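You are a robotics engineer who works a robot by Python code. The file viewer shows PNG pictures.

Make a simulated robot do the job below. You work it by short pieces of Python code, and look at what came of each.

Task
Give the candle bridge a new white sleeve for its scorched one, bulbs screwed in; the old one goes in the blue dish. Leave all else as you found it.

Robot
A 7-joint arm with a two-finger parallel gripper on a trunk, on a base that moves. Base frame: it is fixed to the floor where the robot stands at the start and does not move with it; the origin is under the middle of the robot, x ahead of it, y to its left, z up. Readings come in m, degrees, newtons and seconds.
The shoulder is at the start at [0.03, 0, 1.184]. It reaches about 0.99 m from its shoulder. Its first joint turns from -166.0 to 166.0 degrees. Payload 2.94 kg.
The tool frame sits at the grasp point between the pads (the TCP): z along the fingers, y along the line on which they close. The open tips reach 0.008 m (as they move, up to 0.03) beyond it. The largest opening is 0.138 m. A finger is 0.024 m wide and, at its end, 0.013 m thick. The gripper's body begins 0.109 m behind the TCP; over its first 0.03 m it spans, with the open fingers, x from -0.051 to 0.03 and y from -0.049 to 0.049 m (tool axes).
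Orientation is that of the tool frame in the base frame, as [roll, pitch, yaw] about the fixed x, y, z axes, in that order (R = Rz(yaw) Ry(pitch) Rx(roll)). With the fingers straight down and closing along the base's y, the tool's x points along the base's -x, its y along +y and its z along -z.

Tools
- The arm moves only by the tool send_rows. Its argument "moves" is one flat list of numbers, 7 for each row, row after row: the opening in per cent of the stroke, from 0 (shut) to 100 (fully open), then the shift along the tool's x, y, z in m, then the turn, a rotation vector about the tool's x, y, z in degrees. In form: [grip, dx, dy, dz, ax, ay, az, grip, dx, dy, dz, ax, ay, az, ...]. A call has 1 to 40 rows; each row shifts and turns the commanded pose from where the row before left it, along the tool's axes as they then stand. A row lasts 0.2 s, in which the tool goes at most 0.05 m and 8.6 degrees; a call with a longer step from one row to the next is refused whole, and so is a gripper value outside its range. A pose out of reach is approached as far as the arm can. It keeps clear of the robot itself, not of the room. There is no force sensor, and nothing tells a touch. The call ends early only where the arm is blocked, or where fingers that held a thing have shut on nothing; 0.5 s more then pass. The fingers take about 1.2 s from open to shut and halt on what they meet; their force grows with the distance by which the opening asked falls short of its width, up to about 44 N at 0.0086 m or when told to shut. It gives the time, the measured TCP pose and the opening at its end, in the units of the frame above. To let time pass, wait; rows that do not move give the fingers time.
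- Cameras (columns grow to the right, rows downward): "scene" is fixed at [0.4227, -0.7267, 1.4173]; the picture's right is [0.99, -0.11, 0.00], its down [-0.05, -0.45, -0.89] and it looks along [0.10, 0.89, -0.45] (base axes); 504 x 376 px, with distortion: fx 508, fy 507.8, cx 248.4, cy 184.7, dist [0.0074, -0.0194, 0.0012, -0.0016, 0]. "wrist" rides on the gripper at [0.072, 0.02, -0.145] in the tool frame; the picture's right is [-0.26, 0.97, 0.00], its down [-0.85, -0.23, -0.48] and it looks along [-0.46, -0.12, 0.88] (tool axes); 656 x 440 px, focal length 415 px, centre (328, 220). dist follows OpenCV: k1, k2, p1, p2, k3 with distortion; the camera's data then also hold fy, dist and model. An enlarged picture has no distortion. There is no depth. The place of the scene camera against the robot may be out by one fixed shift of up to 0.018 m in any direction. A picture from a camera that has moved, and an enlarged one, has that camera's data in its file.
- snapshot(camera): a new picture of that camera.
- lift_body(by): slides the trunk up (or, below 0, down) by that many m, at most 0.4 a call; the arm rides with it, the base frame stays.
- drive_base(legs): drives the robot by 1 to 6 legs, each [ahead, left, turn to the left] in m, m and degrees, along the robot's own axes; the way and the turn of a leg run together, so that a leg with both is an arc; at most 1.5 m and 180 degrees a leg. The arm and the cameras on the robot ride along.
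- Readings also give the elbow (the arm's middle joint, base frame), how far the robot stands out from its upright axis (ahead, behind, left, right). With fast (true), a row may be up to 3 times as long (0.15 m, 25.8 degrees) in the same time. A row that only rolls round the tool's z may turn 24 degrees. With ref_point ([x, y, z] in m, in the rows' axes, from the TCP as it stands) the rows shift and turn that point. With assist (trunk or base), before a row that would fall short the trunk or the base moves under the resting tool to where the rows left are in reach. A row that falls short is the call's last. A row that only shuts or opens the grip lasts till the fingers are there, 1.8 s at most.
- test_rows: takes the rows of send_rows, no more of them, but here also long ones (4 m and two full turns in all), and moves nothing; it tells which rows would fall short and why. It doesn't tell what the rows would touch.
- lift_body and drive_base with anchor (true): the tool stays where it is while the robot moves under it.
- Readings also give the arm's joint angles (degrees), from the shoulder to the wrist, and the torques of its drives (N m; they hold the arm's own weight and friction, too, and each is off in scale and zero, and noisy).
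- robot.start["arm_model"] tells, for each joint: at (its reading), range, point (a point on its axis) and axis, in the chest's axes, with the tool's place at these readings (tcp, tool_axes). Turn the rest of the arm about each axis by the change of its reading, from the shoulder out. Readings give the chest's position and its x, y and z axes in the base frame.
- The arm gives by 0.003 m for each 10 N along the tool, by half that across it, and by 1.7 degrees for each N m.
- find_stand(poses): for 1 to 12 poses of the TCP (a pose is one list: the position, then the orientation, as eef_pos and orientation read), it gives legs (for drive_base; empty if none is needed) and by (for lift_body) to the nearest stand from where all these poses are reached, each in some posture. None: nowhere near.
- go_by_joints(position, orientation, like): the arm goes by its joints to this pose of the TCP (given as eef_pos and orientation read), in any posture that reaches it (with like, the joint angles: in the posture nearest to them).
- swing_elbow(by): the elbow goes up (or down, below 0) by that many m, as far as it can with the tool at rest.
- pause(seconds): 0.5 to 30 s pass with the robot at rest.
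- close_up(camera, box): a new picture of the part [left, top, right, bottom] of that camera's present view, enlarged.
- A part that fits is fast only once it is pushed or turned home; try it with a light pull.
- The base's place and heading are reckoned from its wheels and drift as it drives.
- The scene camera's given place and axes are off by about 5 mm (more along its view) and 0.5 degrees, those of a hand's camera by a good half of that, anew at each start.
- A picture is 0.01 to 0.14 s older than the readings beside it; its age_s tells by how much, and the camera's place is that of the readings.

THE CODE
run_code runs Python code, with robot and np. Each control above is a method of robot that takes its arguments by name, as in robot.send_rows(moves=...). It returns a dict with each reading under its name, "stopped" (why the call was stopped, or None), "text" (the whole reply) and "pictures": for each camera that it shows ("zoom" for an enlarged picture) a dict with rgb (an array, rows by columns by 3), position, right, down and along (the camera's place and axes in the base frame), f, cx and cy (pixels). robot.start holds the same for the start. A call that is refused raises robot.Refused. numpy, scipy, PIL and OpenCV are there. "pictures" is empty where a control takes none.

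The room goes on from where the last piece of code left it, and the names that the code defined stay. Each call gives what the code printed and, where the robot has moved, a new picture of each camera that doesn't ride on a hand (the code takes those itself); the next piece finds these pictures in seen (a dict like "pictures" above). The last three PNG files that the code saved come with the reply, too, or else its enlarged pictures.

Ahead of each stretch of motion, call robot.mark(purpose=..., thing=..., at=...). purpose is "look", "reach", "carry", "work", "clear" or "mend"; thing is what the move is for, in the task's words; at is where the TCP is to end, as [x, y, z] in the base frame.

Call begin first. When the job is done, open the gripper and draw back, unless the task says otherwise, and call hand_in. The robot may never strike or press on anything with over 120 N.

Request:
begin()

```text
The code runs in /workdir/runs/start0.
time_s: 0.0
eef_pos: [0.3386, -0.3167, 1.0979]
orientation: [-180.0, 0.0, 179.9]
opening: 0.1382
joint angles: [50.1, 14.9, 5.0, 106.4, -1.5, 58.7, -44.5]
joint torques: [0.06, -15.48, 2.26, -8.26, 0.06, 0.02, -0.04]
elbow: [0.1108, -0.0975, 1.5217]
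trunk travel left (down, up): [-0.404, 0.05]
robot x, y, heading: [-0.0016, 0.0004, 0.0]
stands out: [0.39, 0.283, 0.283, 0.41]
chest position: [0.0019, 0.0001, 1.1834]
chest axes: [[1.0, 0.0, 0.0], [0.0, 1.0, 0.0], [0.0, 0.0, 1.0]]
at 0 s; pictures: scene
```

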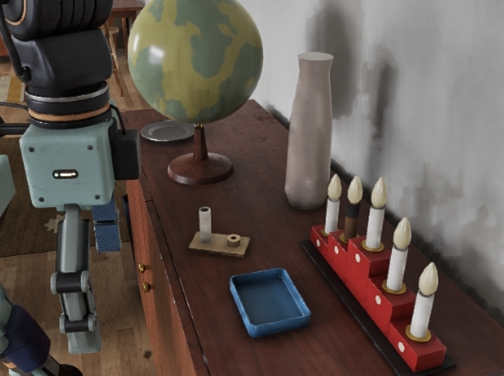

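```python
import json
print({k:v for k,v in robot.start.items() if k not in('pictures',)})
from PIL import Image
def save(p,name):
    Image.fromarray(np.asarray(p['rgb']).astype(np.uint8)).save(name)
def meta(p): return {k:v for k,v in p.items() if k!='rgb'}
r=robot.close_up(camera='scene',box=[290,160,460,376]); z1=r['pictures']['zoom']; save(z1,'a.png'); print(meta(z1), z1['rgb'].shape)
r=robot.close_up(camera='scene',box=[175,190,275,270]); z2=r['pictures']['zoom']; save(z2,'b.png'); print(meta(z2), z2['rgb'].shape)
r=robot.snapshot(camera='wrist'); w0=r['pictures']['wrist']; save(w0,'c.png'); print(meta(w0))
print(meta(robot.start['pictures']['scene']))
```

```text
{'stopped': None, 'text': 'time_s: 0.0\neef_pos: [0.3386, -0.3167, 1.0979]\norientation: [-180.0, 0.0, 179.9]\nopening: 0.1382\njoint angles: [50.1, 14.9, 5.0, 106.4, -1.5, 58.7, -44.5]\njoint torques: [0.06, -15.48, 2.26, -8.26, 0.06, 0.02, -0.04]\nelbow: [0.1108, -0.0975, 1.5217]\ntrunk travel left (down, up): [-0.404, 0.05]\nrobot x, y, heading: [-0.0016, 0.0004, 0.0]\nstands out: [0.39, 0.283, 0.283, 0.41]\nchest position: [0.0019, 0.0001, 1.1834]\nchest axes: [[1.0, 0.0, 0.0], [0.0, 1.0, 0.0], [0.0, 0.0, 1.0]]', 'time_s': 0.0, 'eef_pos': [0.3386, -0.3167, 1.0979], 'orientation': [-180.0, 0.0, 179.9], 'opening': 0.1382, 'joint angles': [50.1, 14.9, 5.0, 106.4, -1.5, 58.7, -44.5], 'joint torques': [0.06, -15.48, 2.26, -8.26, 0.06, 0.02, -0.04], 'elbow': [0.1108, -0.0975, 1.5217], 'trunk travel left (down, up)': [-0.404, 0.05], 'robot x, y, heading': [-0.0016, 0.0004, 0.0], 'stands out': [0.39, 0.283, 0.283, 0.41], 'chest position': [0.0019, 0.0001, 1.1834], 'chest axes': [[1.0, 0.0, 0.0], [0.0, 1.0, 0.0], [0.0, 0.0, 1.0]], 'arm_model': {'at': [50.15, 14.93, 5.03, 106.43, -1.52, 58.7, -44.5], 'range':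 [[-164.0, 164.0], [-84.0, 118.0], [-147.0, 147.0], [2.0, 147.0], [-164.0, 164.0], [-115.0, 115.0], [-172.0, 172.0]], 'point': [[0.03, 0.0, -0.14], [0.03, 0.0, 0.0], [0.0478, -0.0214, 0.1044], [0.1128, -0.0946, 0.3391], [0.1931, -0.1747, 0.3101], [0.3382, -0.3173, 0.1864], [0.3382, -0.3173, 0.1164]], 'axis': [[0.0, 0.0, -1.0], [0.7677, 0.6408, 0.0], [0.1651, -0.1978, 0.9662], [0.7105, 0.7033, 0.0226], [0.6094, -0.5989, -0.5195], [0.7009, 0.7132, 0.0], [0.0, -0.0001, -1.0]], 'slides': [False, False, False, False, False, False, False], 'tcp': [0.3382, -0.3173, -0.0856], 'tool_axes': [[-1.0, 0.0, 0.0], [0.0, 1.0, -0.0001], [0.0, -0.0001, -1.0]]}}
{'position': array([ 0.4227, -0.7267,  1.4173]), 'right': array([ 0.9939, -0.1104,  0.    ]), 'down': array([-0.0501, -0.4511, -0.8911]), 'along': array([ 0.0984,  0.8856, -0.4539]), 'f': 884.9, 'cx': 55.4, 'cy': 43.2, 'age_s': 0.044} (376, 504, 3)
{'position': array([ 0.4227, -0.7267,  1.4173]), 'right': array([ 0.9939, -0.1104,  0.    ]), 'down': array([-0.0501, -0.4511, -0.8911]), 'along': array([ 0.0984,  0.8856, -0.4539]), 'f': 2389.8, 'cx': 361.7, 'cy': -25.0, 'age_s': 0.044} (376, 504, 3)
{'position': array([ 0.2643, -0.2974,  1.2425]), 'right': array([ 0.2611,  0.9654, -0.    ]), 'down': array([ 0.8494, -0.2297,  0.4752]), 'along': array([ 0.4588, -0.124 , -0.8799]), 'f': 414.7, 'cx': 328.0, 'cy': 220.0, 'age_s': 0.043}
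{'position': array([ 0.4227, -0.7267,  1.4173]), 'right': array([ 0.9939, -0.1104,  0.    ]), 'down': array([-0.0501, -0.4511, -0.8911]), 'along': array([ 0.0984,  0.8856, -0.4539]), 'f': 508.0, 'cx': 248.4, 'cy': 184.7, 'fy': 507.8, 'dist': array([ 0.0074, -0.0194,  0.0012, -0.0016,  0.    ]), 'model': 'radial', 'age_s': 0.044}
at 0 s; pictures: a.png, b.png, c.png
```

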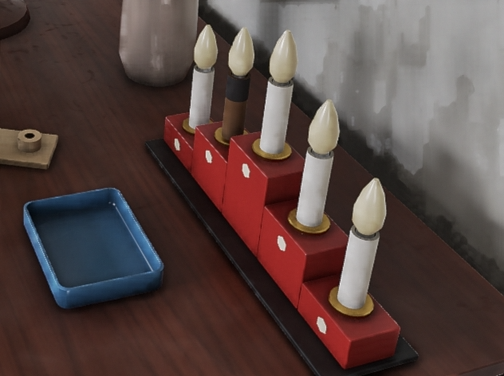

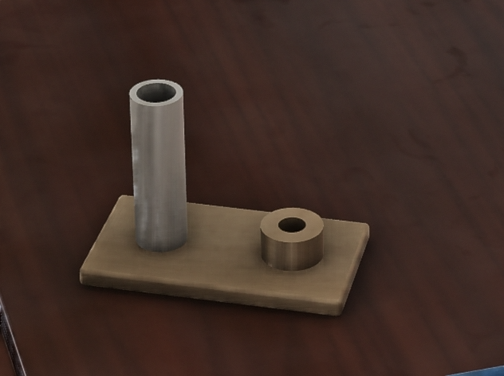

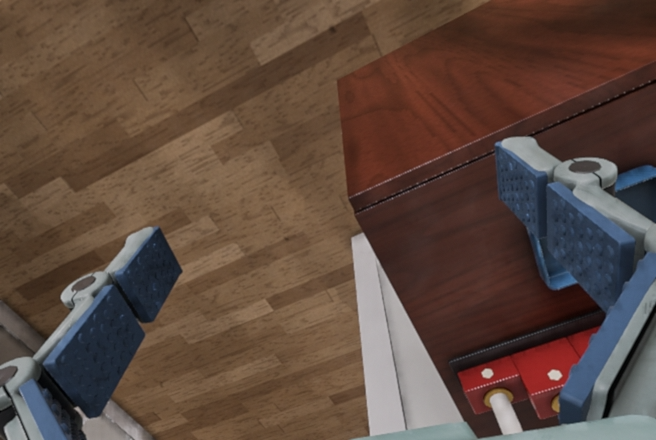

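```python
import cv2
def zoom(cam,box,name=None,scale=2):
    r=robot.close_up(camera=cam,box=box); z=r['pictures']['zoom']
    if name:
        im=np.asarray(z['rgb']).astype(np.uint8)
        Image.fromarray(cv2.resize(im,None,fx=scale,fy=scale,interpolation=cv2.INTER_CUBIC)).save(name)
    return z
z3=zoom('scene',[310,168,420,250],'a.png'); print(meta(z3))
z4=zoom('scene',[325,170,385,215],'b.png'); print(meta(z4))
z5=zoom('scene',[0,0,504,376],'c.png'); print(meta(z5))
```

```text
{'position': array([ 0.4227, -0.7267,  1.4173]), 'right': array([ 0.9939, -0.1104,  0.    ]), 'down': array([-0.0501, -0.4511, -0.8911]), 'along': array([ 0.0984,  0.8856, -0.4539]), 'f': 2324.1, 'cx': -281.9, 'cy': 77.2, 'age_s': 0.044}
{'position': array([ 0.4227, -0.7267,  1.4173]), 'right': array([ 0.9939, -0.1104,  0.    ]), 'down': array([-0.0501, -0.4511, -0.8911]), 'along': array([ 0.0984,  0.8856, -0.4539]), 'f': 4243.6, 'cx': -639.4, 'cy': 123.1, 'age_s': 0.044}
{'position': array([ 0.4227, -0.7267,  1.4173]), 'right': array([ 0.9939, -0.1104,  0.    ]), 'down': array([-0.0501, -0.4511, -0.8911]), 'along': array([ 0.0984,  0.8856, -0.4539]), 'f': 507.4, 'cx': 247.6, 'cy': 185.2, 'age_s': 0.044}
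at 0 s; pictures: a.png, b.png, c.png
```

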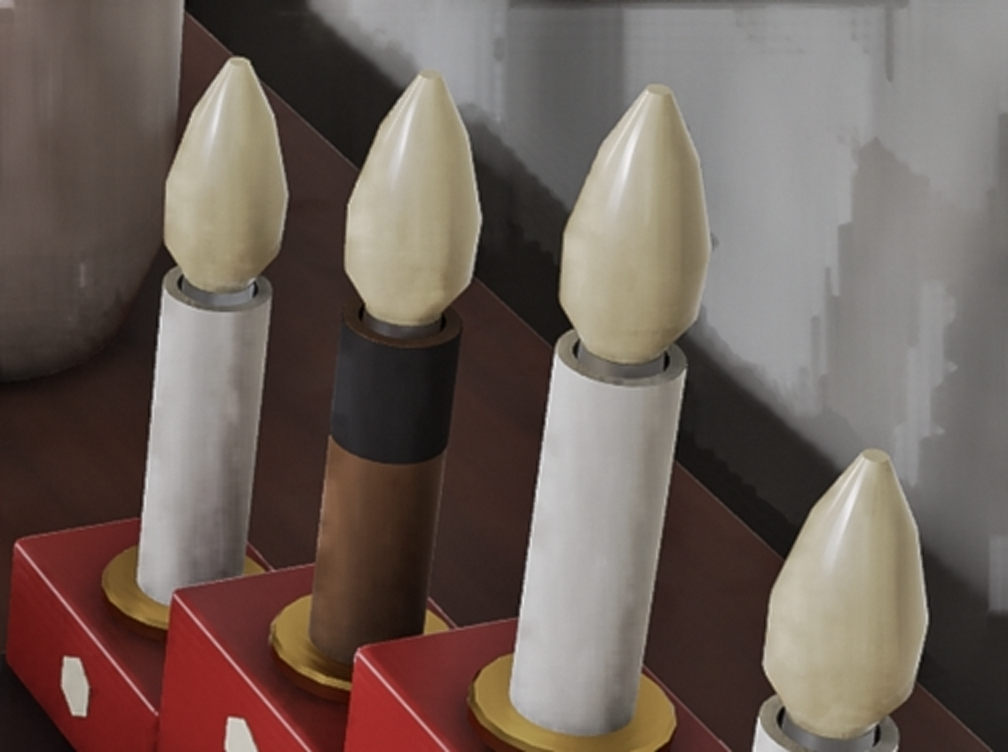

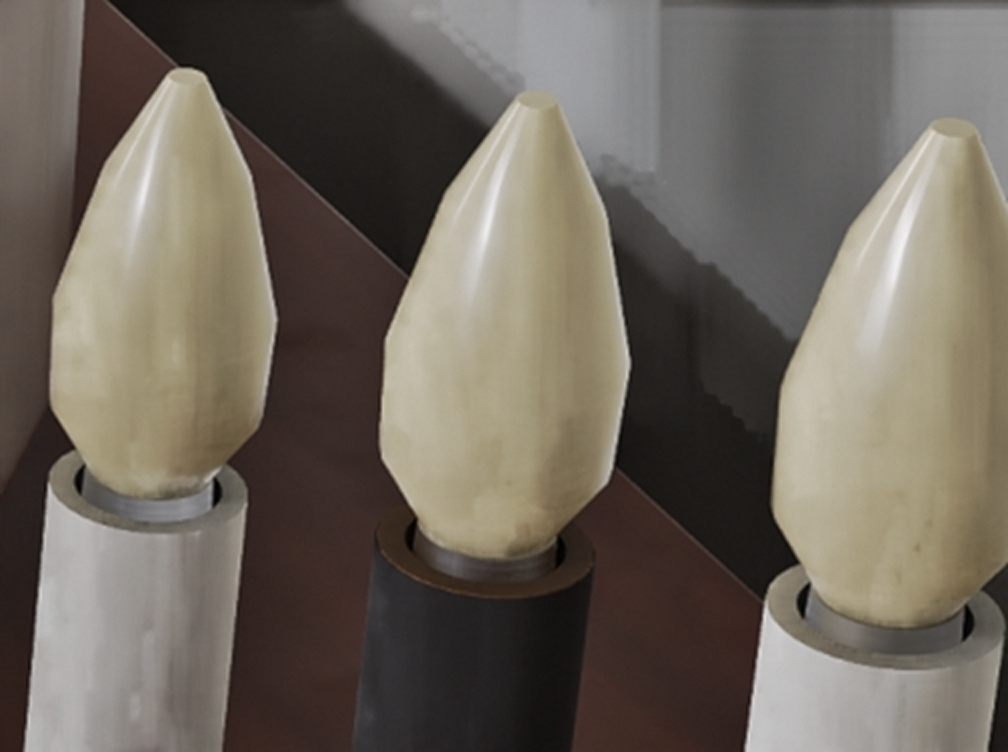

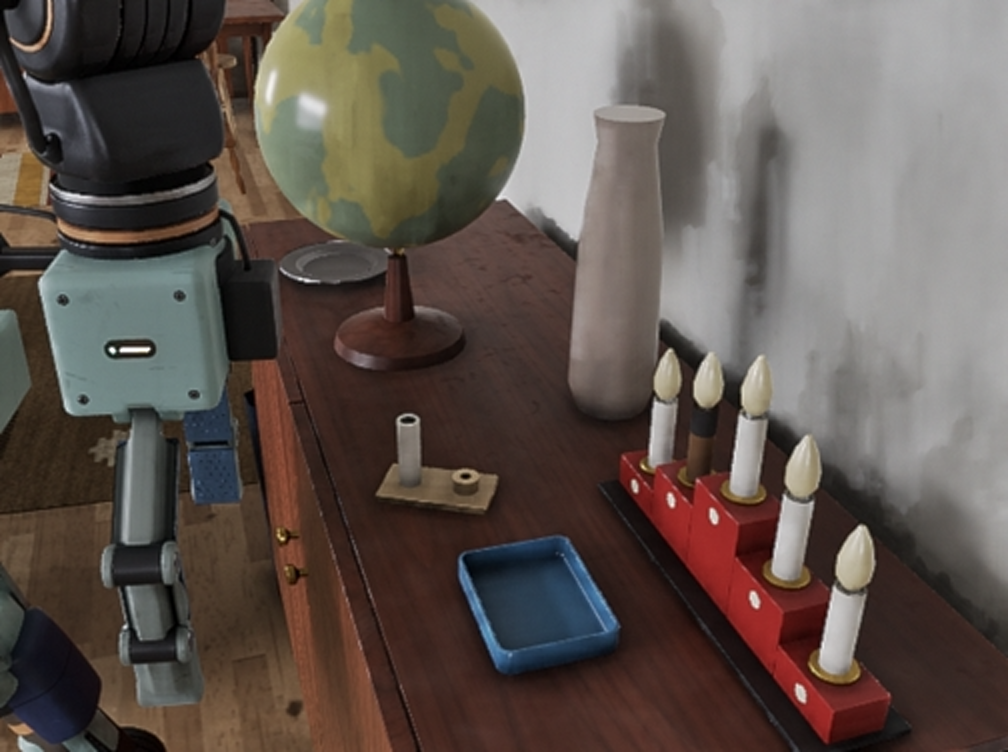

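```python
w1=zoom('wrist',[430,310,620,440],'a.png'); print(meta(w1),w1['rgb'].shape)
z6=zoom('scene',[350,270,470,376],'b.png'); print(meta(z6))
w2=zoom('wrist',[480,130,656,320],'c.png'); print(meta(w2))
```

```text
{'position': array([ 0.2643, -0.2974,  1.2425]), 'right': array([ 0.2611,  0.9654, -0.    ]), 'down': array([ 0.8494, -0.2297,  0.4752]), 'along': array([ 0.4588, -0.124 , -0.8799]), 'f': 1403.5, 'cx': -338.8, 'cy': -304.6, 'age_s': 0.043} (440, 656, 3)
{'position': array([ 0.4227, -0.7267,  1.4173]), 'right': array([ 0.9939, -0.1104,  0.    ]), 'down': array([-0.0501, -0.4511, -0.8911]), 'along': array([ 0.0984,  0.8856, -0.4539]), 'f': 1803.8, 'cx': -322.5, 'cy': -302.7, 'age_s': 0.044}
{'position': array([ 0.2643, -0.2974,  1.2425]), 'right': array([ 0.2611,  0.9654, -0.    ]), 'down': array([ 0.8494, -0.2297,  0.4752]), 'along': array([ 0.4588, -0.124 , -0.8799]), 'f': 960.3, 'cx': -103.6, 'cy': 208.4, 'age_s': 0.043}
at 0 s; pictures: a.png, b.png, c.png
```

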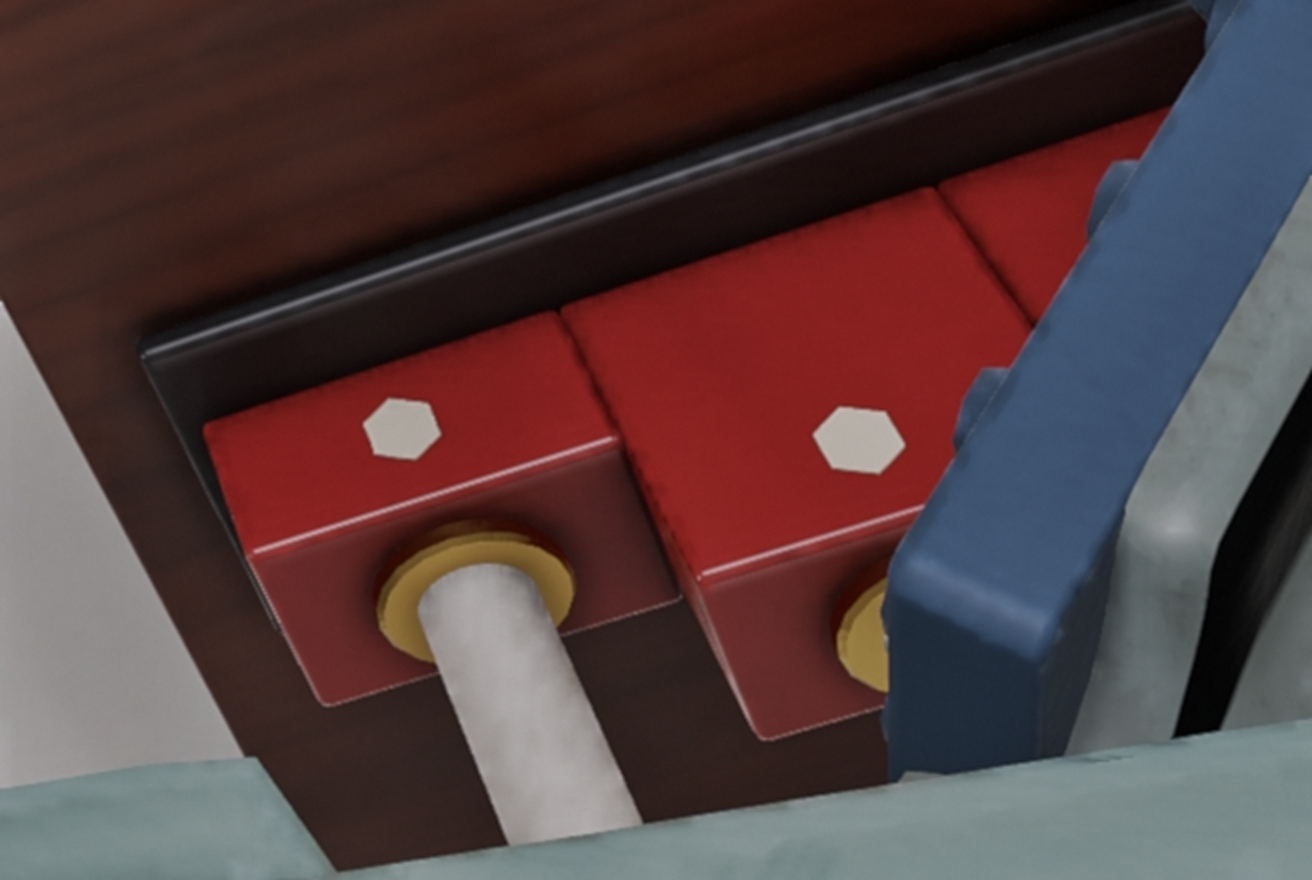

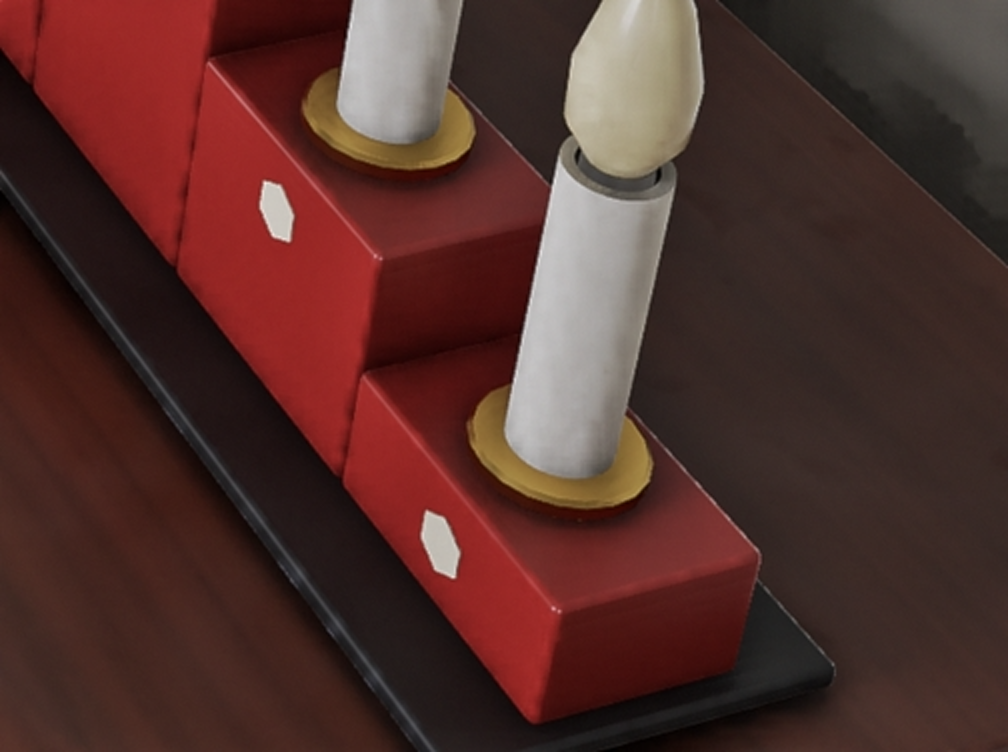

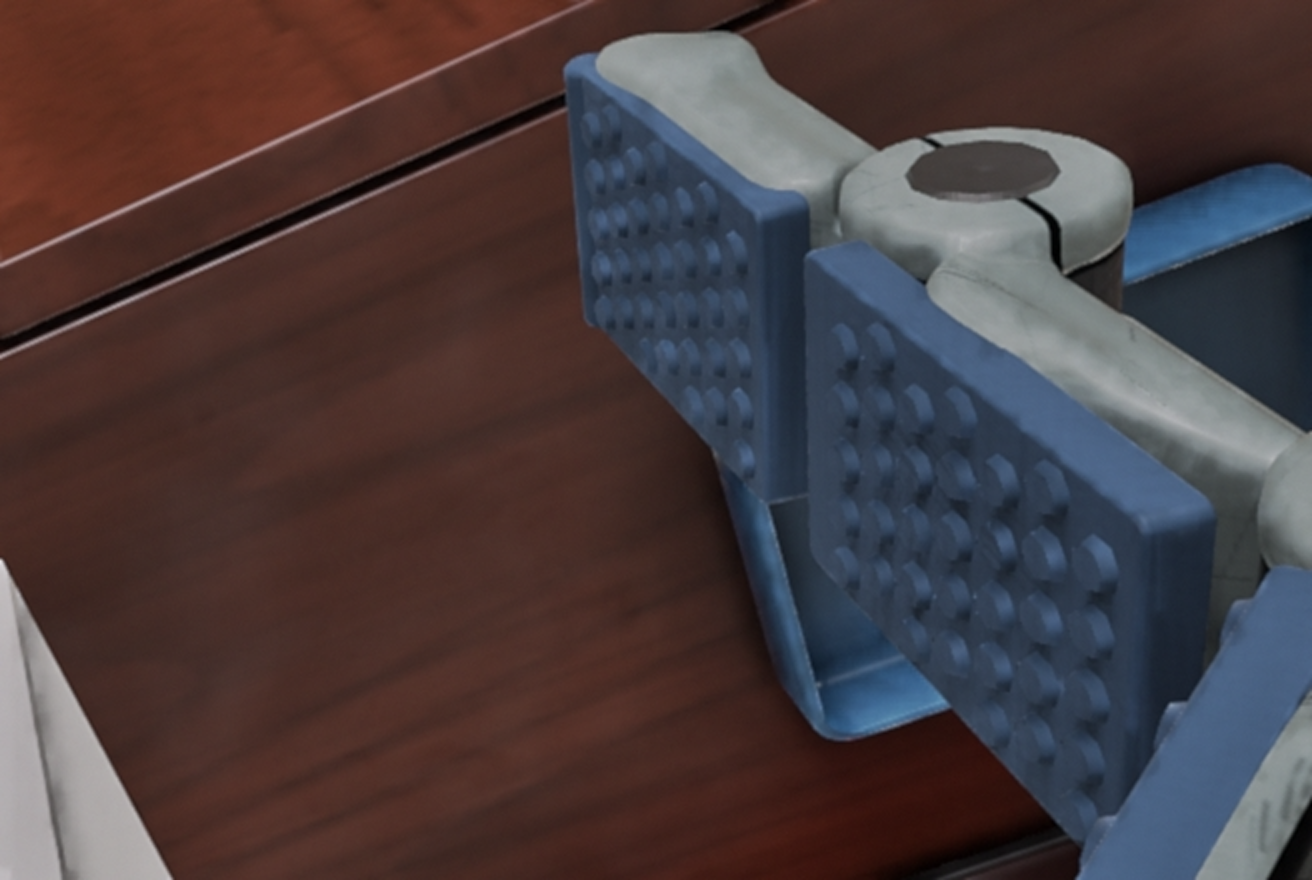

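```python
np.set_printoptions(precision=4,suppress=True)
def ray(p,u,v,s=2):
    u=(u+0.5)/s-0.5; v=(v+0.5)/s-0.5
    d=np.array(p['along'])+np.array(p['right'])*(u-p['cx'])/p['f']+np.array(p['down'])*(v-p['cy'])/p['f']
    return np.array(p['position'],float), d/np.linalg.norm(d)
def tri(*rays):
    A=np.zeros((3,3));b=np.zeros(3)
    for o,d in rays:
        M=np.eye(3)-np.outer(d,d);A+=M;b+=M@o
    x=np.linalg.solve(A,b)
    return x,[ (np.eye(3)-np.outer(d,d))@(o-x) for o,d in rays]
def onz(r,z):
    o,d=r; return o+d*(z-o[2])/d[2]
def proj(p,X,s=2):
    v=np.array(X)-p['position']; z=v@p['along']
    return np.array([(p['cx']+p['f']*(v@p['right'])/z+0.5)*s-0.5,(p['cy']+p['f']*(v@p['down'])/z+0.5)*s-0.5])
pairs={'hex1':((402,429),(440,544)),'hex2':((859,440),(276,211)),'b1 top front near':((252,553),(556,609)),'b1 bot front near':((206,428),(535,722)),'b1 top back near':((325,706),(759,553)),'b2 top front near':((701,577),(379,258)),'b1/2 bot':((559,309),(343,482)),'b2/3 bot':((936,185),(178,270)),'b1 top far':((617,438),(364,373))}
for k,(a,b) in pairs.items():
    print(k,*tri(ray(w1,*a),ray(z6,*b)))
```

```text
hex1 [ 0.6969 -0.218   0.8909] [array([0.0012, 0.0012, 0.0018]), array([-0.0012, -0.0012, -0.0018])]
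hex2 [ 0.6816 -0.1533  0.9218] [array([0.0007, 0.0008, 0.0013]), array([-0.0007, -0.0008, -0.0013])]
b1 top front near [ 0.7057 -0.2489  0.9036] [array([0.0012, 0.0011, 0.0017]), array([-0.0012, -0.0011, -0.0017])]
b1 bot front near [ 0.706  -0.2496  0.8753] [array([0.0015, 0.0014, 0.002 ]), array([-0.0015, -0.0014, -0.002 ])]
b1 top back near [ 0.7497 -0.2405  0.9044] [array([0.0009, 0.001 , 0.0015]), array([-0.0009, -0.001 , -0.0015])]
b2 top front near [ 0.6909 -0.1839  0.9343] [array([0.0007, 0.0008, 0.0013]), array([-0.0007, -0.0008, -0.0013])]
b1/2 bot [ 0.6908 -0.1851  0.8766] [array([0.0013, 0.0012, 0.0019]), array([-0.0013, -0.0012, -0.0019])]
b2/3 bot [ 0.6756 -0.1207  0.879 ] [array([0.0009, 0.001 , 0.0015]), array([-0.0009, -0.001 , -0.0015])]
b1 top far [ 0.6908 -0.186   0.906 ] [array([0.0008, 0.0008, 0.0013]), array([-0.0008, -0.0008, -0.0013])]
at 0 s; pictures: none, as the robot has not moved
```

```python
u=np.array([-0.227,0.974,0]); n=np.array([0.974,0.227,0]); c1=np.array([0.720,-0.2126,0])
def onplane(r,p0,nn):
    o,d=r; return o+d*((p0-o)@nn)/(d@nn)
for k,px in {'tip5':(238,61),'tip4':(429,75),'tip3':(657,90),'tip2':(875,455),'sl5 top':(217,288),'sl4 top':(402,323),'sl3 top':(621,358),'sl4 bot':(366,640),'sl3 bot':(572,703),'sl5 bot':(191,582),'b4 L1':(347,205),'b4 R1':(482,218),'b4 L2':(345,268),'b4 R2':(471,284),'sl4 L':(342,319),'sl4 R':(463,327)}.items():
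    print(k,onplane(ray(z3,*px),c1,n))
for k,px in {'dish far L':(461,553),'dish far R':(567,536),'dish near R':(620,630),'dish near L':(499,657)}.items(): print(k,onz(ray(z5,*px),0.895))
for k,px in {'vase':(612,395),'globe':(400,342),'plate':(335,265)}.items(): print(k,onz(ray(z5,*px),0.875))
for k,px,z in [('sleeve bot',(161,238),0.883),('holder bot',(292,254),0.883),('bd1',(80,270),0.883),('bd2',(343,303),0.883),('bd3',(369,224),0.883),('bd4',(121,196),0.883)]: print(k,onz(ray(z2,*px,s=1),z))
sb=onz(ray(z2,161,238,s=1),0.883); hb=onz(ray(z2,292,254,s=1),0.883)
print('sleeve top',onplane(ray(z2,156,92,s=1),sb,np.array([0,1,0])), onplane(ray(z2,130,92,s=1),sb,np.array([0,1,0])),onplane(ray(z2,183,92,s=1),sb,np.array([0,1,0])))
print('holder top',onplane(ray(z2,292,225,s=1),hb,np.array([0,1,0])), onplane(ray(z2,278,225,s=1),hb,np.array([0,1,0])),onplane(ray(z2,306,225,s=1),hb,np.array([0,1,0])))
vb=onz(ray(z5,612,395),0.875); print('vase top',onplane(ray(z5,630,113),vb,np.array([0,1,0])))
gb=onz(ray(z5,400,342),0.875); print('globe c',onplane(ray(z5,390,112),gb,np.array([0,1,0])),onplane(ray(z5,524,112),gb,np.array([0,1,0])))
print('back edge',onz(ray(z5,508,200),0.875),onz(ray(z5,1000,665),0.875),'front',onz(ray(z5,245,225),0.875),onz(ray(z5,392,750),0.875))
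```

```text
tip5 [0.6605 0.0425 1.0344]
tip4 [ 0.6754 -0.0211  1.0615]
tip3 [ 0.6903 -0.0853  1.0891]
tip2 [ 0.7053 -0.1496  1.0584]
sl5 top [0.6604 0.043  0.9853]
sl4 top [ 0.6753 -0.021   1.012 ]
sl3 top [ 0.6903 -0.0852  1.0399]
sl4 bot [ 0.6752 -0.0204  0.9442]
sl3 bot [ 0.6901 -0.0843  0.9715]
sl5 bot [0.6604 0.0432 0.9181]
b4 L1 [0.6703 0.0006 1.0249]
b4 R1 [ 0.6802 -0.0417  1.0438]
b4 L2 [ 0.6706 -0.0008  1.0126]
b4 R2 [ 0.6799 -0.0407  1.0303]
sl4 L [ 0.6708 -0.0016  1.0023]
sl4 R [ 0.6797 -0.0398  1.0213]
dish far L [ 0.4699 -0.0388  0.895 ]
dish far R [ 0.5623 -0.0251  0.895 ]
dish near R [ 0.5816 -0.1465  0.895 ]
dish near L [ 0.4875 -0.1652  0.895 ]
vase [0.6637 0.2576 0.875 ]
globe [0.4304 0.4235 0.875 ]
plate [0.3419 0.701  0.875 ]
sleeve bot [0.4318 0.0915 0.883 ]
holder bot [0.4836 0.074  0.883 ]
bd1 [0.3991 0.072  0.883 ]
bd2 [0.5004 0.0379 0.883 ]
bd3 [0.5167 0.0925 0.883 ]
bd4 [0.4164 0.1251 0.883 ]
sleeve top [0.4324 0.0915 0.951 ] [0.4223 0.0915 0.9517] [0.443  0.0915 0.9504]
holder top [0.4838 0.074  0.8968] [0.4782 0.074  0.8972] [0.4893 0.074  0.8964]
vase top [0.665  0.2576 1.1902]
globe c [0.4314 0.4235 1.1599] [0.5828 0.4235 1.1561]
back edge [0.6349 0.9872 0.875 ] [ 0.8627 -0.1936  0.875 ] front [0.1898 0.9008 0.875 ] [ 0.4076 -0.2247  0.875 ]
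at 0 s; pictures: none, as the robot has not moved
```

```python
z7=zoom('scene',[0,180,220,376],'a.png'); print(meta(z7))
z8=zoom('scene',[370,210,470,305],'b.png'); print(meta(z8))
z9=zoom('scene',[0,60,200,220],'c.png'); print(meta(z9))
```

```text
{'position': array([ 0.4227, -0.7267,  1.4173]), 'right': array([ 0.9939, -0.1104,  0.    ]), 'down': array([-0.0501, -0.4511, -0.8911]), 'along': array([ 0.0984,  0.8856, -0.4539]), 'f': 976.6, 'cx': 494.9, 'cy': 9.1, 'age_s': 0.044}
{'position': array([ 0.4227, -0.7267,  1.4173]), 'right': array([ 0.9939, -0.1104,  0.    ]), 'down': array([-0.0501, -0.4511, -0.8911]), 'along': array([ 0.0984,  0.8856, -0.4539]), 'f': 2010.9, 'cx': -428.0, 'cy': -99.8, 'age_s': 0.044}
{'position': array([ 0.4227, -0.7267,  1.4173]), 'right': array([ 0.9939, -0.1104,  0.    ]), 'down': array([-0.0501, -0.4511, -0.8911]), 'along': array([ 0.0984,  0.8856, -0.4539]), 'f': 1194.9, 'cx': 600.2, 'cy': 293.3, 'age_s': 0.044}
at 0 s; pictures: a.png, b.png, c.png
```

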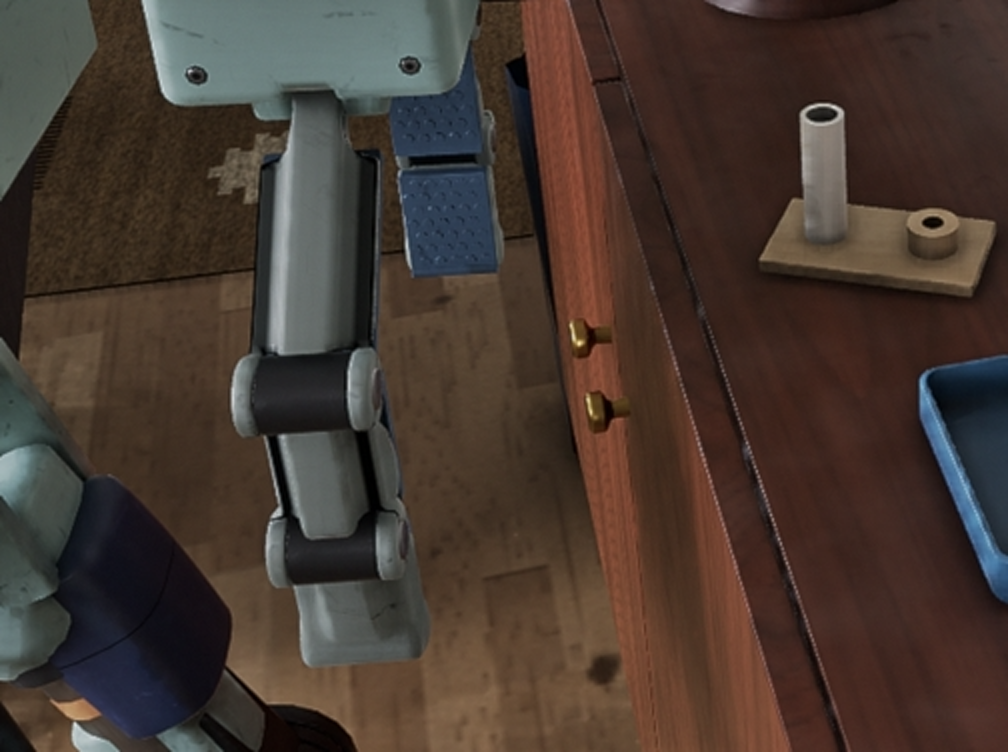

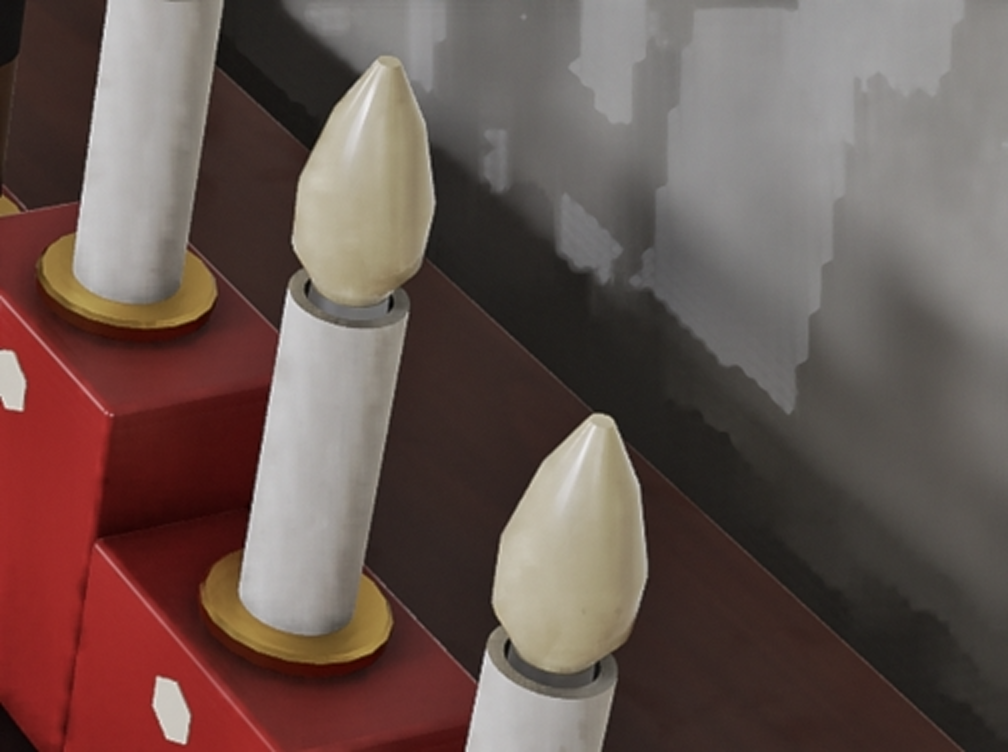

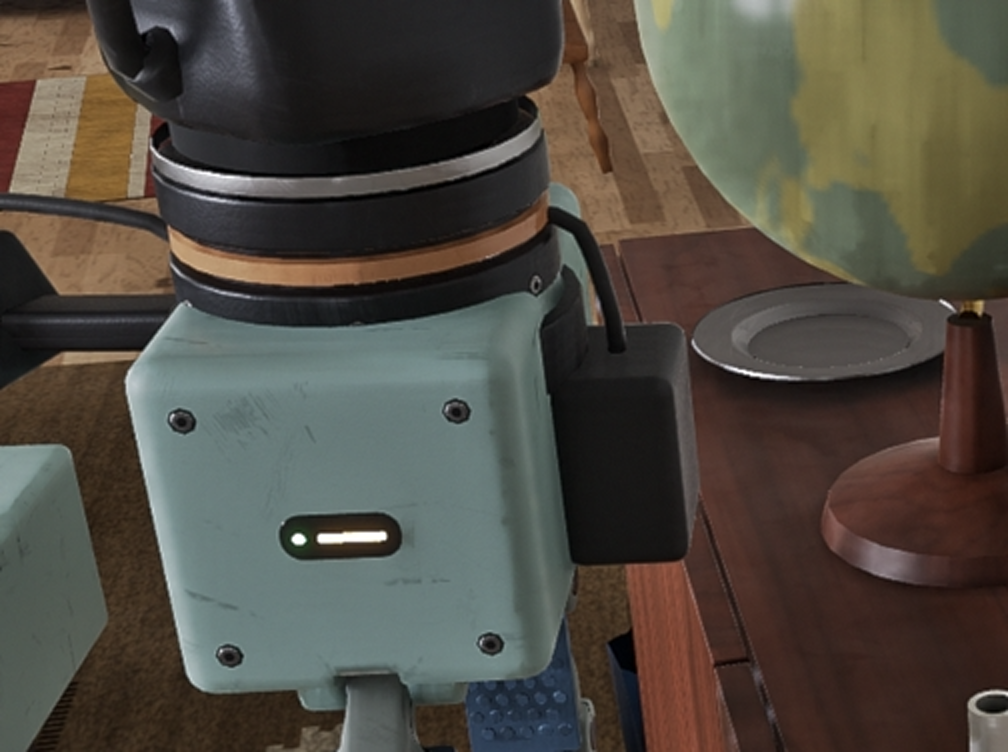

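```python
from scipy.spatial.transform import Rotation as Rot
def Rof(o): return Rot.from_euler('xyz',o,degrees=True).as_matrix()
def Rdown(yaw): return Rof([180,0,yaw])
cmd={'p':np.array(robot.start['eef_pos']),'yaw':180.0,'g':100.0}
LOG=[]
def mkrows(wps,start=None):
    s=start or cmd
    p=s['p'].copy(); yaw=s['yaw']; rows=[]
    for (q,y,g) in wps:
        d=Rdown(yaw).T@(np.array(q)-p)
        rows+= [float(g),*map(float,d),0.0,0.0,float(-(y-yaw))]
        p=np.array(q,float); yaw=y
    return rows
def show(r):
    print({k:r.get(k) for k in('stopped','time_s','eef_pos','orientation','opening','joint angles','joint torques','chest position')})
def go(wps,**kw):
    global last
    r=robot.send_rows(moves=mkrows(wps),**kw); last=r
    cmd.update(p=np.array(wps[-1][0],float),yaw=wps[-1][1],g=wps[-1][2])
    LOG.append((dict(cmd),{k:v for k,v in r.items() if k!='pictures'}))
    show(r); print('cmd',cmd,'err',np.array(r['eef_pos'])-cmd['p'])
    if r['stopped']: print(r['text'])
    return r
def prof(n,ramp=0.25):
    t=(np.arange(n)+0.5)/n
    v=np.minimum(1,np.minimum(t,1-t)/ramp+0.15)
    return np.cumsum(v)/v.sum()
def line(p,yaw=None,g=None,step=0.04,astep=8.3,n=None,start=None):
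    s=start or cmd
    p=np.array(p,float); yaw=s['yaw'] if yaw is None else yaw; g=s['g'] if g is None else g
    L=np.linalg.norm(p-s['p']); A=abs(yaw-s['yaw'])
    if n is None:
        n=1
        while True:
            m=np.diff(np.r_[0,prof(n)]).max()
            if m*L<=step and m*A<=astep: break
            n+=1
    return [(s['p']+(p-s['p'])*f,s['yaw']+(yaw-s['yaw'])*f,g) for f in prof(n)]
def endof(w): return {'p':np.array(w[-1][0]),'yaw':w[-1][1],'g':w[-1][2]}
wA=line([0.585,-0.085,1.15],135,33)
wB=line([0.675,-0.021,1.13],25,33,start=endof(wA))
print(len(wA),len(wB))
print(robot.test_rows(moves=mkrows(wA+wB))['text'])
robot.mark(purpose='reach',thing='bulb of the scorched candle',at=[0.675,-0.021,1.045])
r=go(wA)
def snap(cam,name=None,scale=2):
    r=robot.snapshot(camera=cam); z=r['pictures'][cam]
    if name:
        im=np.asarray(z['rgb']).astype(np.uint8)
        Image.fromarray(cv2.resize(im,None,fx=scale,fy=scale,interpolation=cv2.INTER_CUBIC)).save(name)
    return z
pA=snap('wrist','a.png'); rA=r; print(meta(pA))
sA=zoom('scene',[200,130,440,310],'b.png')
```

```text
11 17
every row is in reach
{'stopped': None, 'time_s': 2.6, 'eef_pos': [0.5848, -0.0847, 1.1488], 'orientation': [-179.8, -0.1, 134.9], 'opening': 0.0459, 'joint angles': [12.7, 31.2, 6.4, 73.1, -3.5, 76.1, 38.7], 'joint torques': [0.02, -20.62, 3.14, -9.36, 0.24, -0.02, -0.07], 'chest position': [0.0017, -0.0, 1.1834]}
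cmd {'p': array([ 0.585, -0.085,  1.15 ]), 'yaw': np.float64(135.0), 'g': 33} err [-0.0002  0.0003 -0.0012]
{'position': array([ 0.5473, -0.0209,  1.2932]), 'right': array([ 0.8681,  0.4963, -0.004 ]), 'down': array([ 0.4385, -0.7633,  0.4744]), 'along': array([ 0.2325, -0.4135, -0.8803]), 'f': 414.7, 'cx': 328.0, 'cy': 220.0, 'age_s': 0.029}
at 3 s; pictures: scene, a.png, b.png
```

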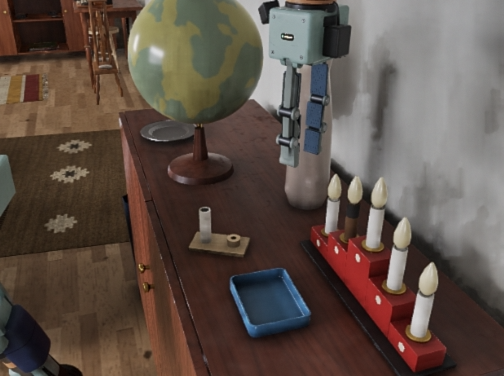

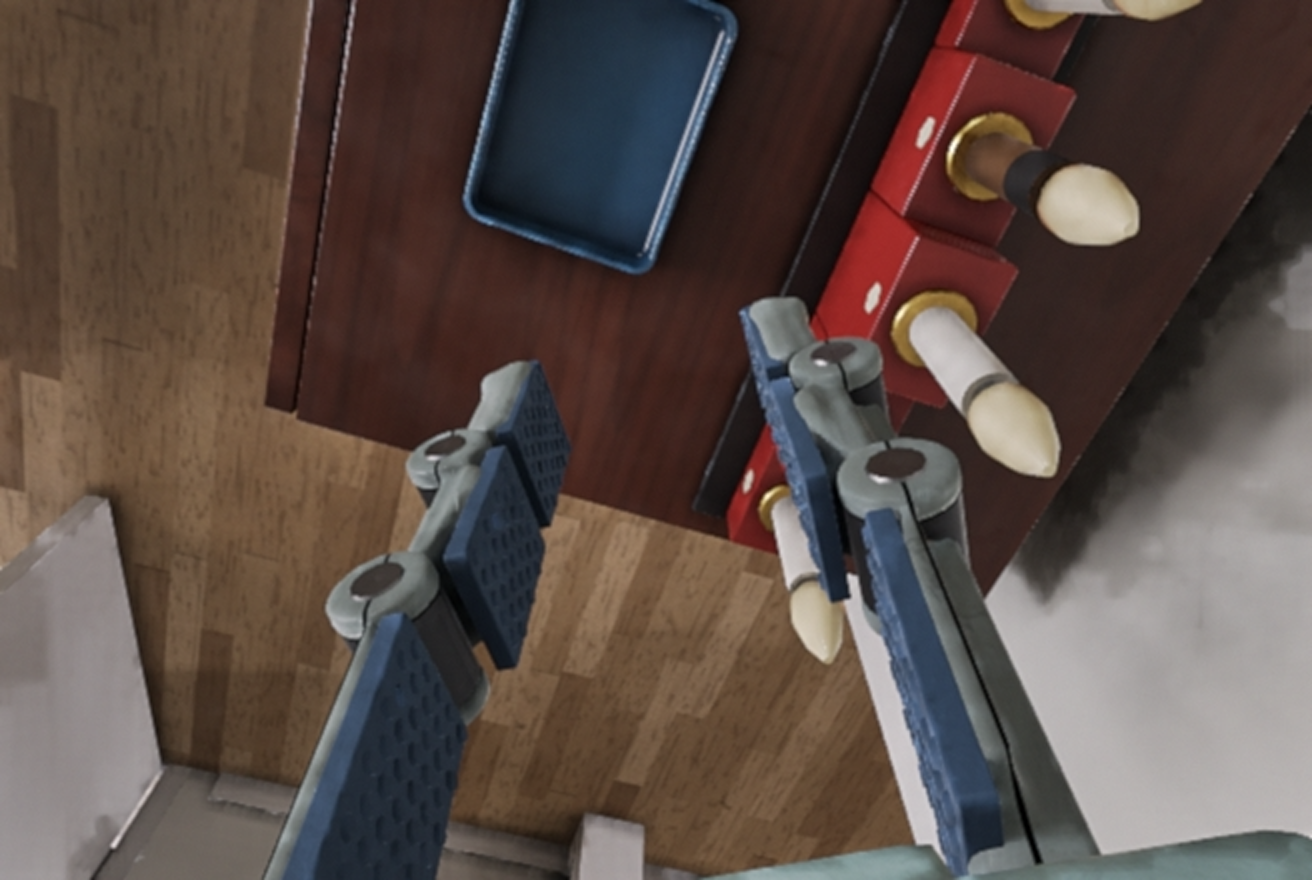

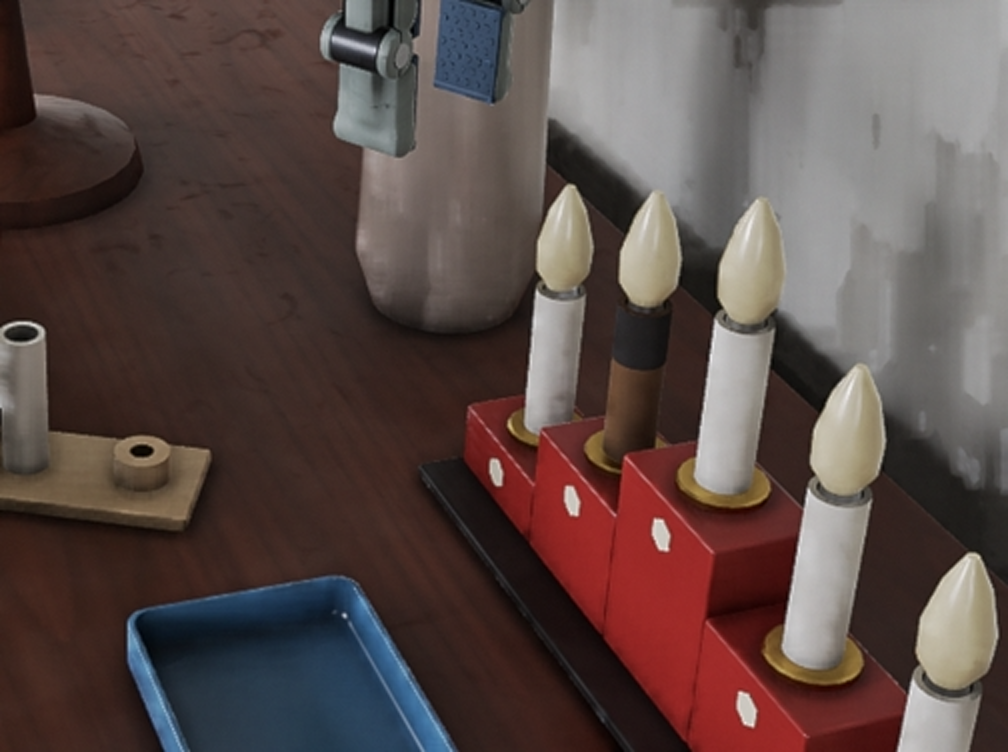

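```python
A1=zoom('wrist',[430,20,590,127],'a.png'); A2=zoom('wrist',[400,125,580,245],'b.png'); A3=zoom('wrist',[310,220,490,340],'c.png')
A4=zoom('wrist',[190,130,450,304]); sA2=zoom('scene',[260,110,345,173]); sA3=zoom('scene',[300,215,400,290])
```

```text
at 3 s; pictures: a.png, b.png, c.png
```

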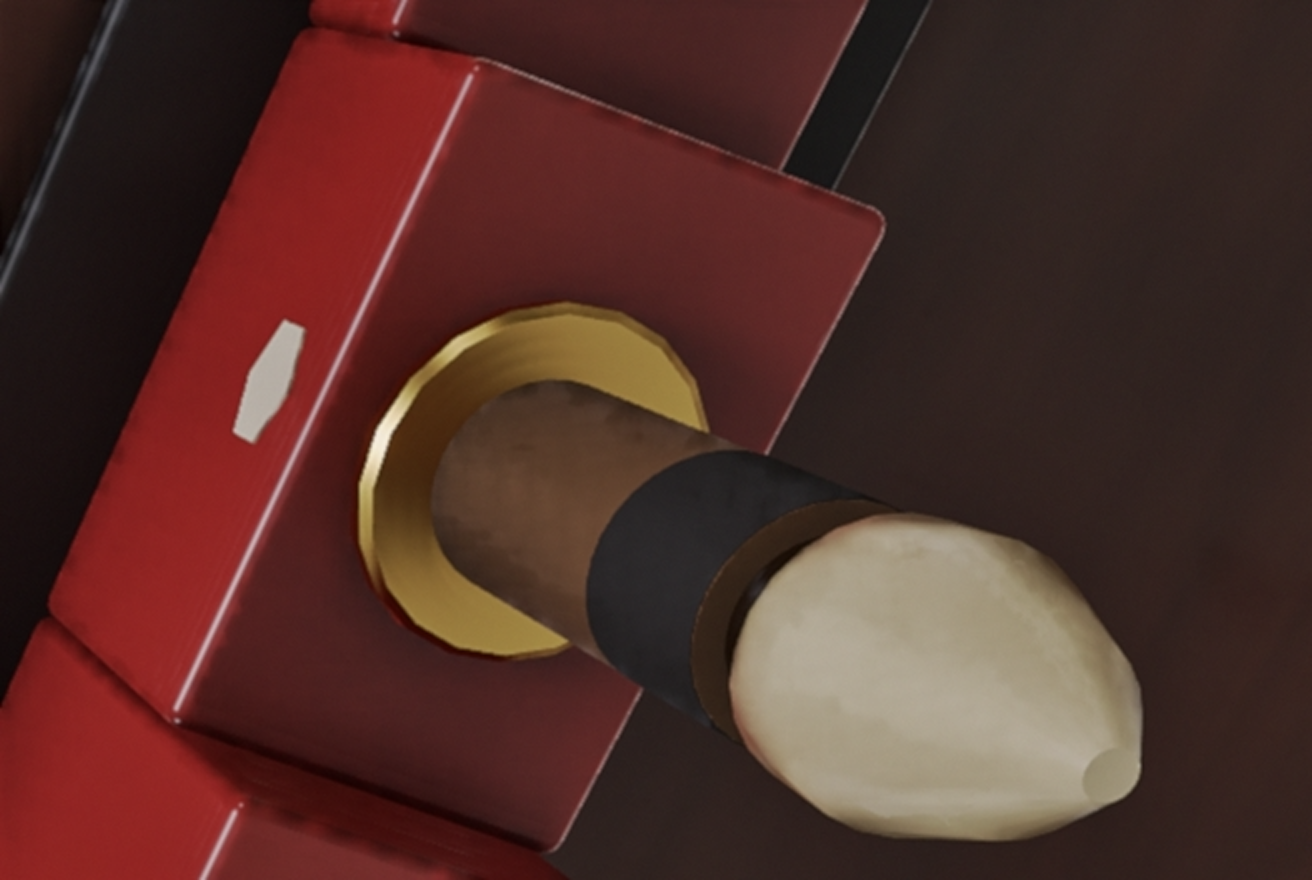

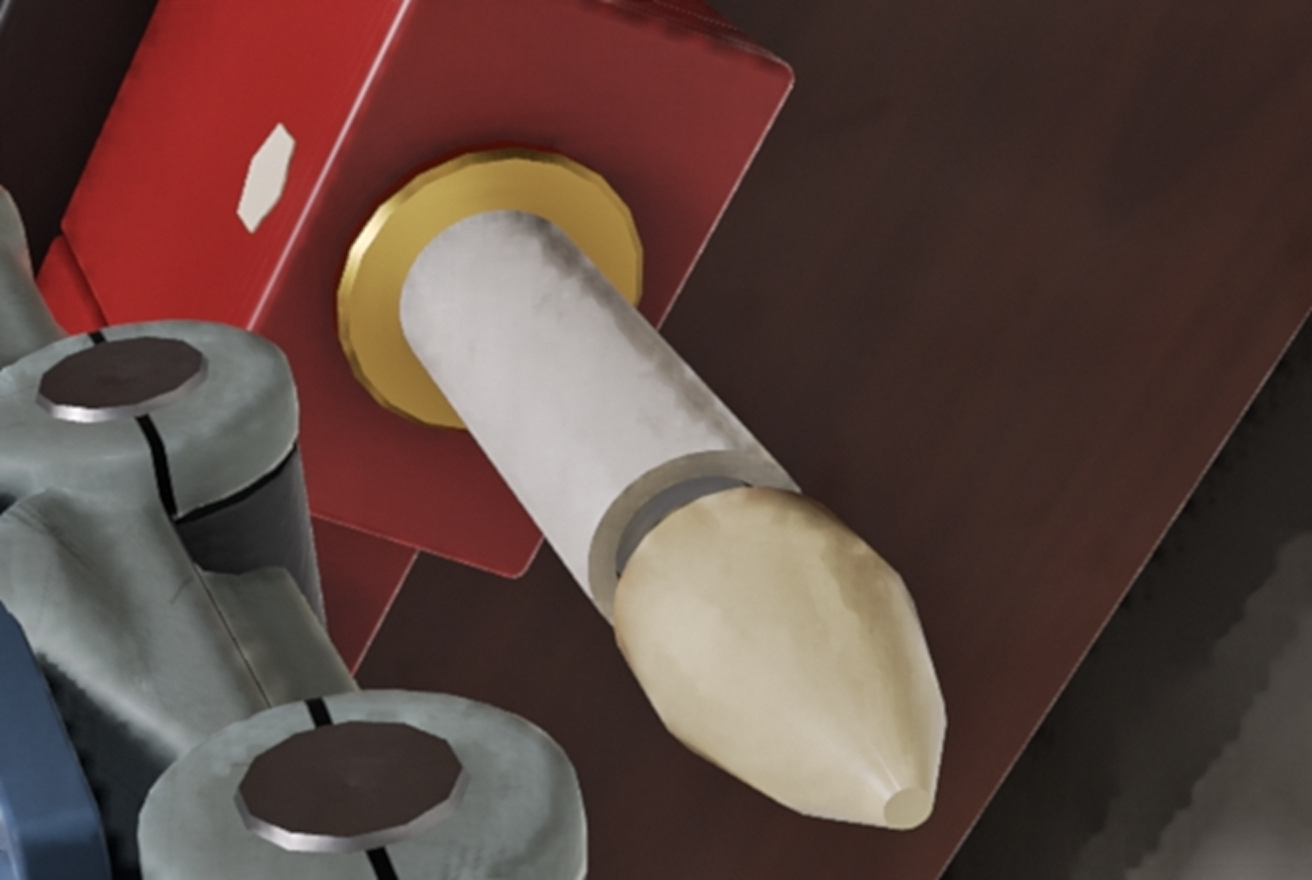

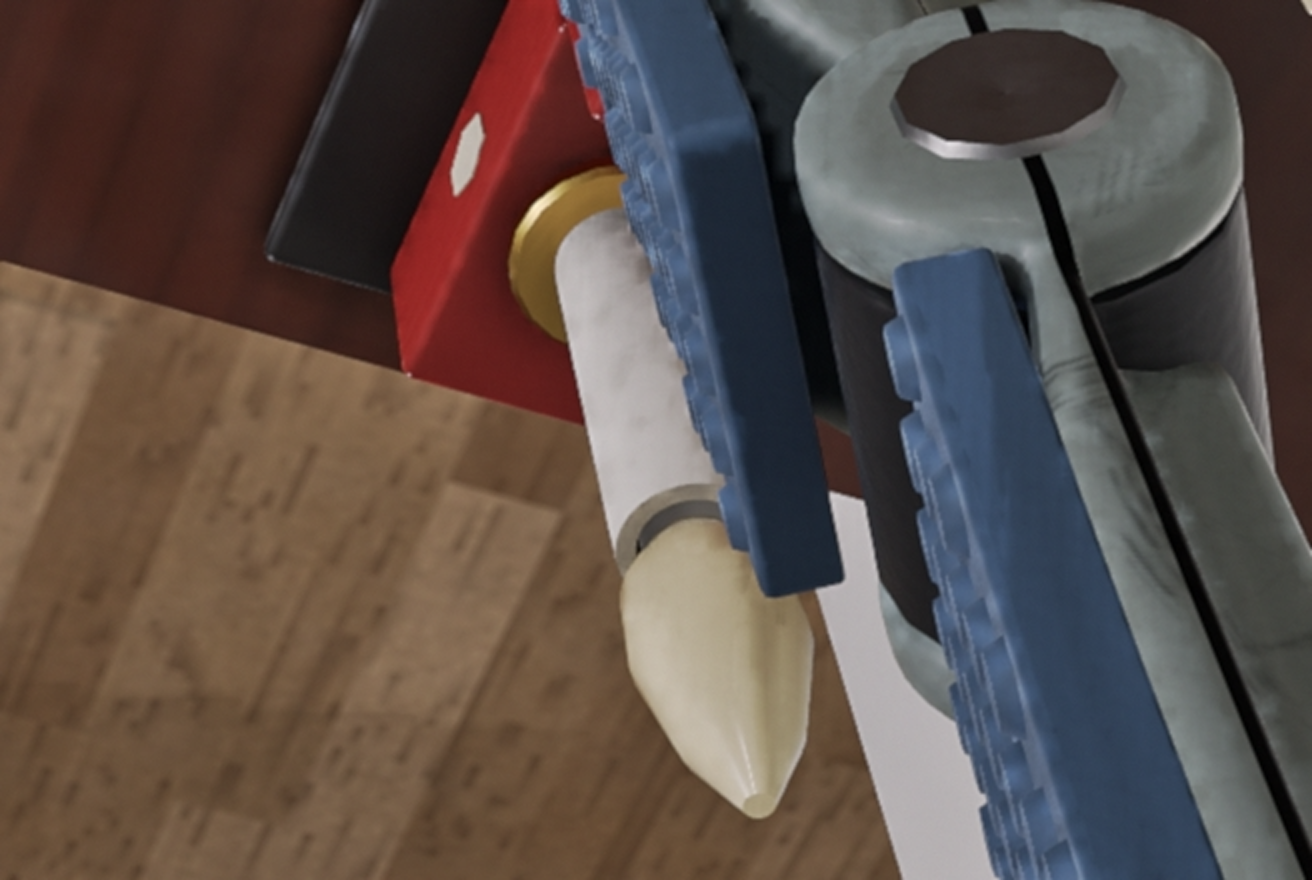

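```python
def sv(z,name,scale=2):
    im=np.asarray(z['rgb']).astype(np.uint8)
    Image.fromarray(cv2.resize(im,None,fx=scale,fy=scale,interpolation=cv2.INTER_CUBIC)).save(name)
sv(A4,'a.png');sv(sA2,'b.png');sv(sA3,'c.png')
print(tri(ray(A1,1111,776),ray(z4,537,100)))
print(tri(ray(A2,908,808),ray(z4,956,127)))
print(tri(ray(A3,759,806),ray(z8,599,419)))
print(tri(ray(A3,467,155),ray(w1,402,429)))
```

```text
(array([ 0.6863, -0.0055,  1.0566]), [array([ 0.0049, -0.0002,  0.003 ]), array([-0.0049,  0.0002, -0.003 ])])
(array([ 0.701 , -0.0701,  1.0843]), [array([ 0.0037, -0.0001,  0.0028]), array([-0.0037,  0.0001, -0.0028])])
(array([ 0.7308, -0.203 ,  1.0218]), [array([ 0.0044, -0.0001,  0.0032]), array([-0.0044,  0.0001, -0.0032])])
(array([ 0.7175, -0.2134,  0.8772]), [array([ 0.0001, -0.0001,  0.0001]), array([-0.0001,  0.0001, -0.0001])])
at 3 s; pictures: a.png, b.png, c.png
```

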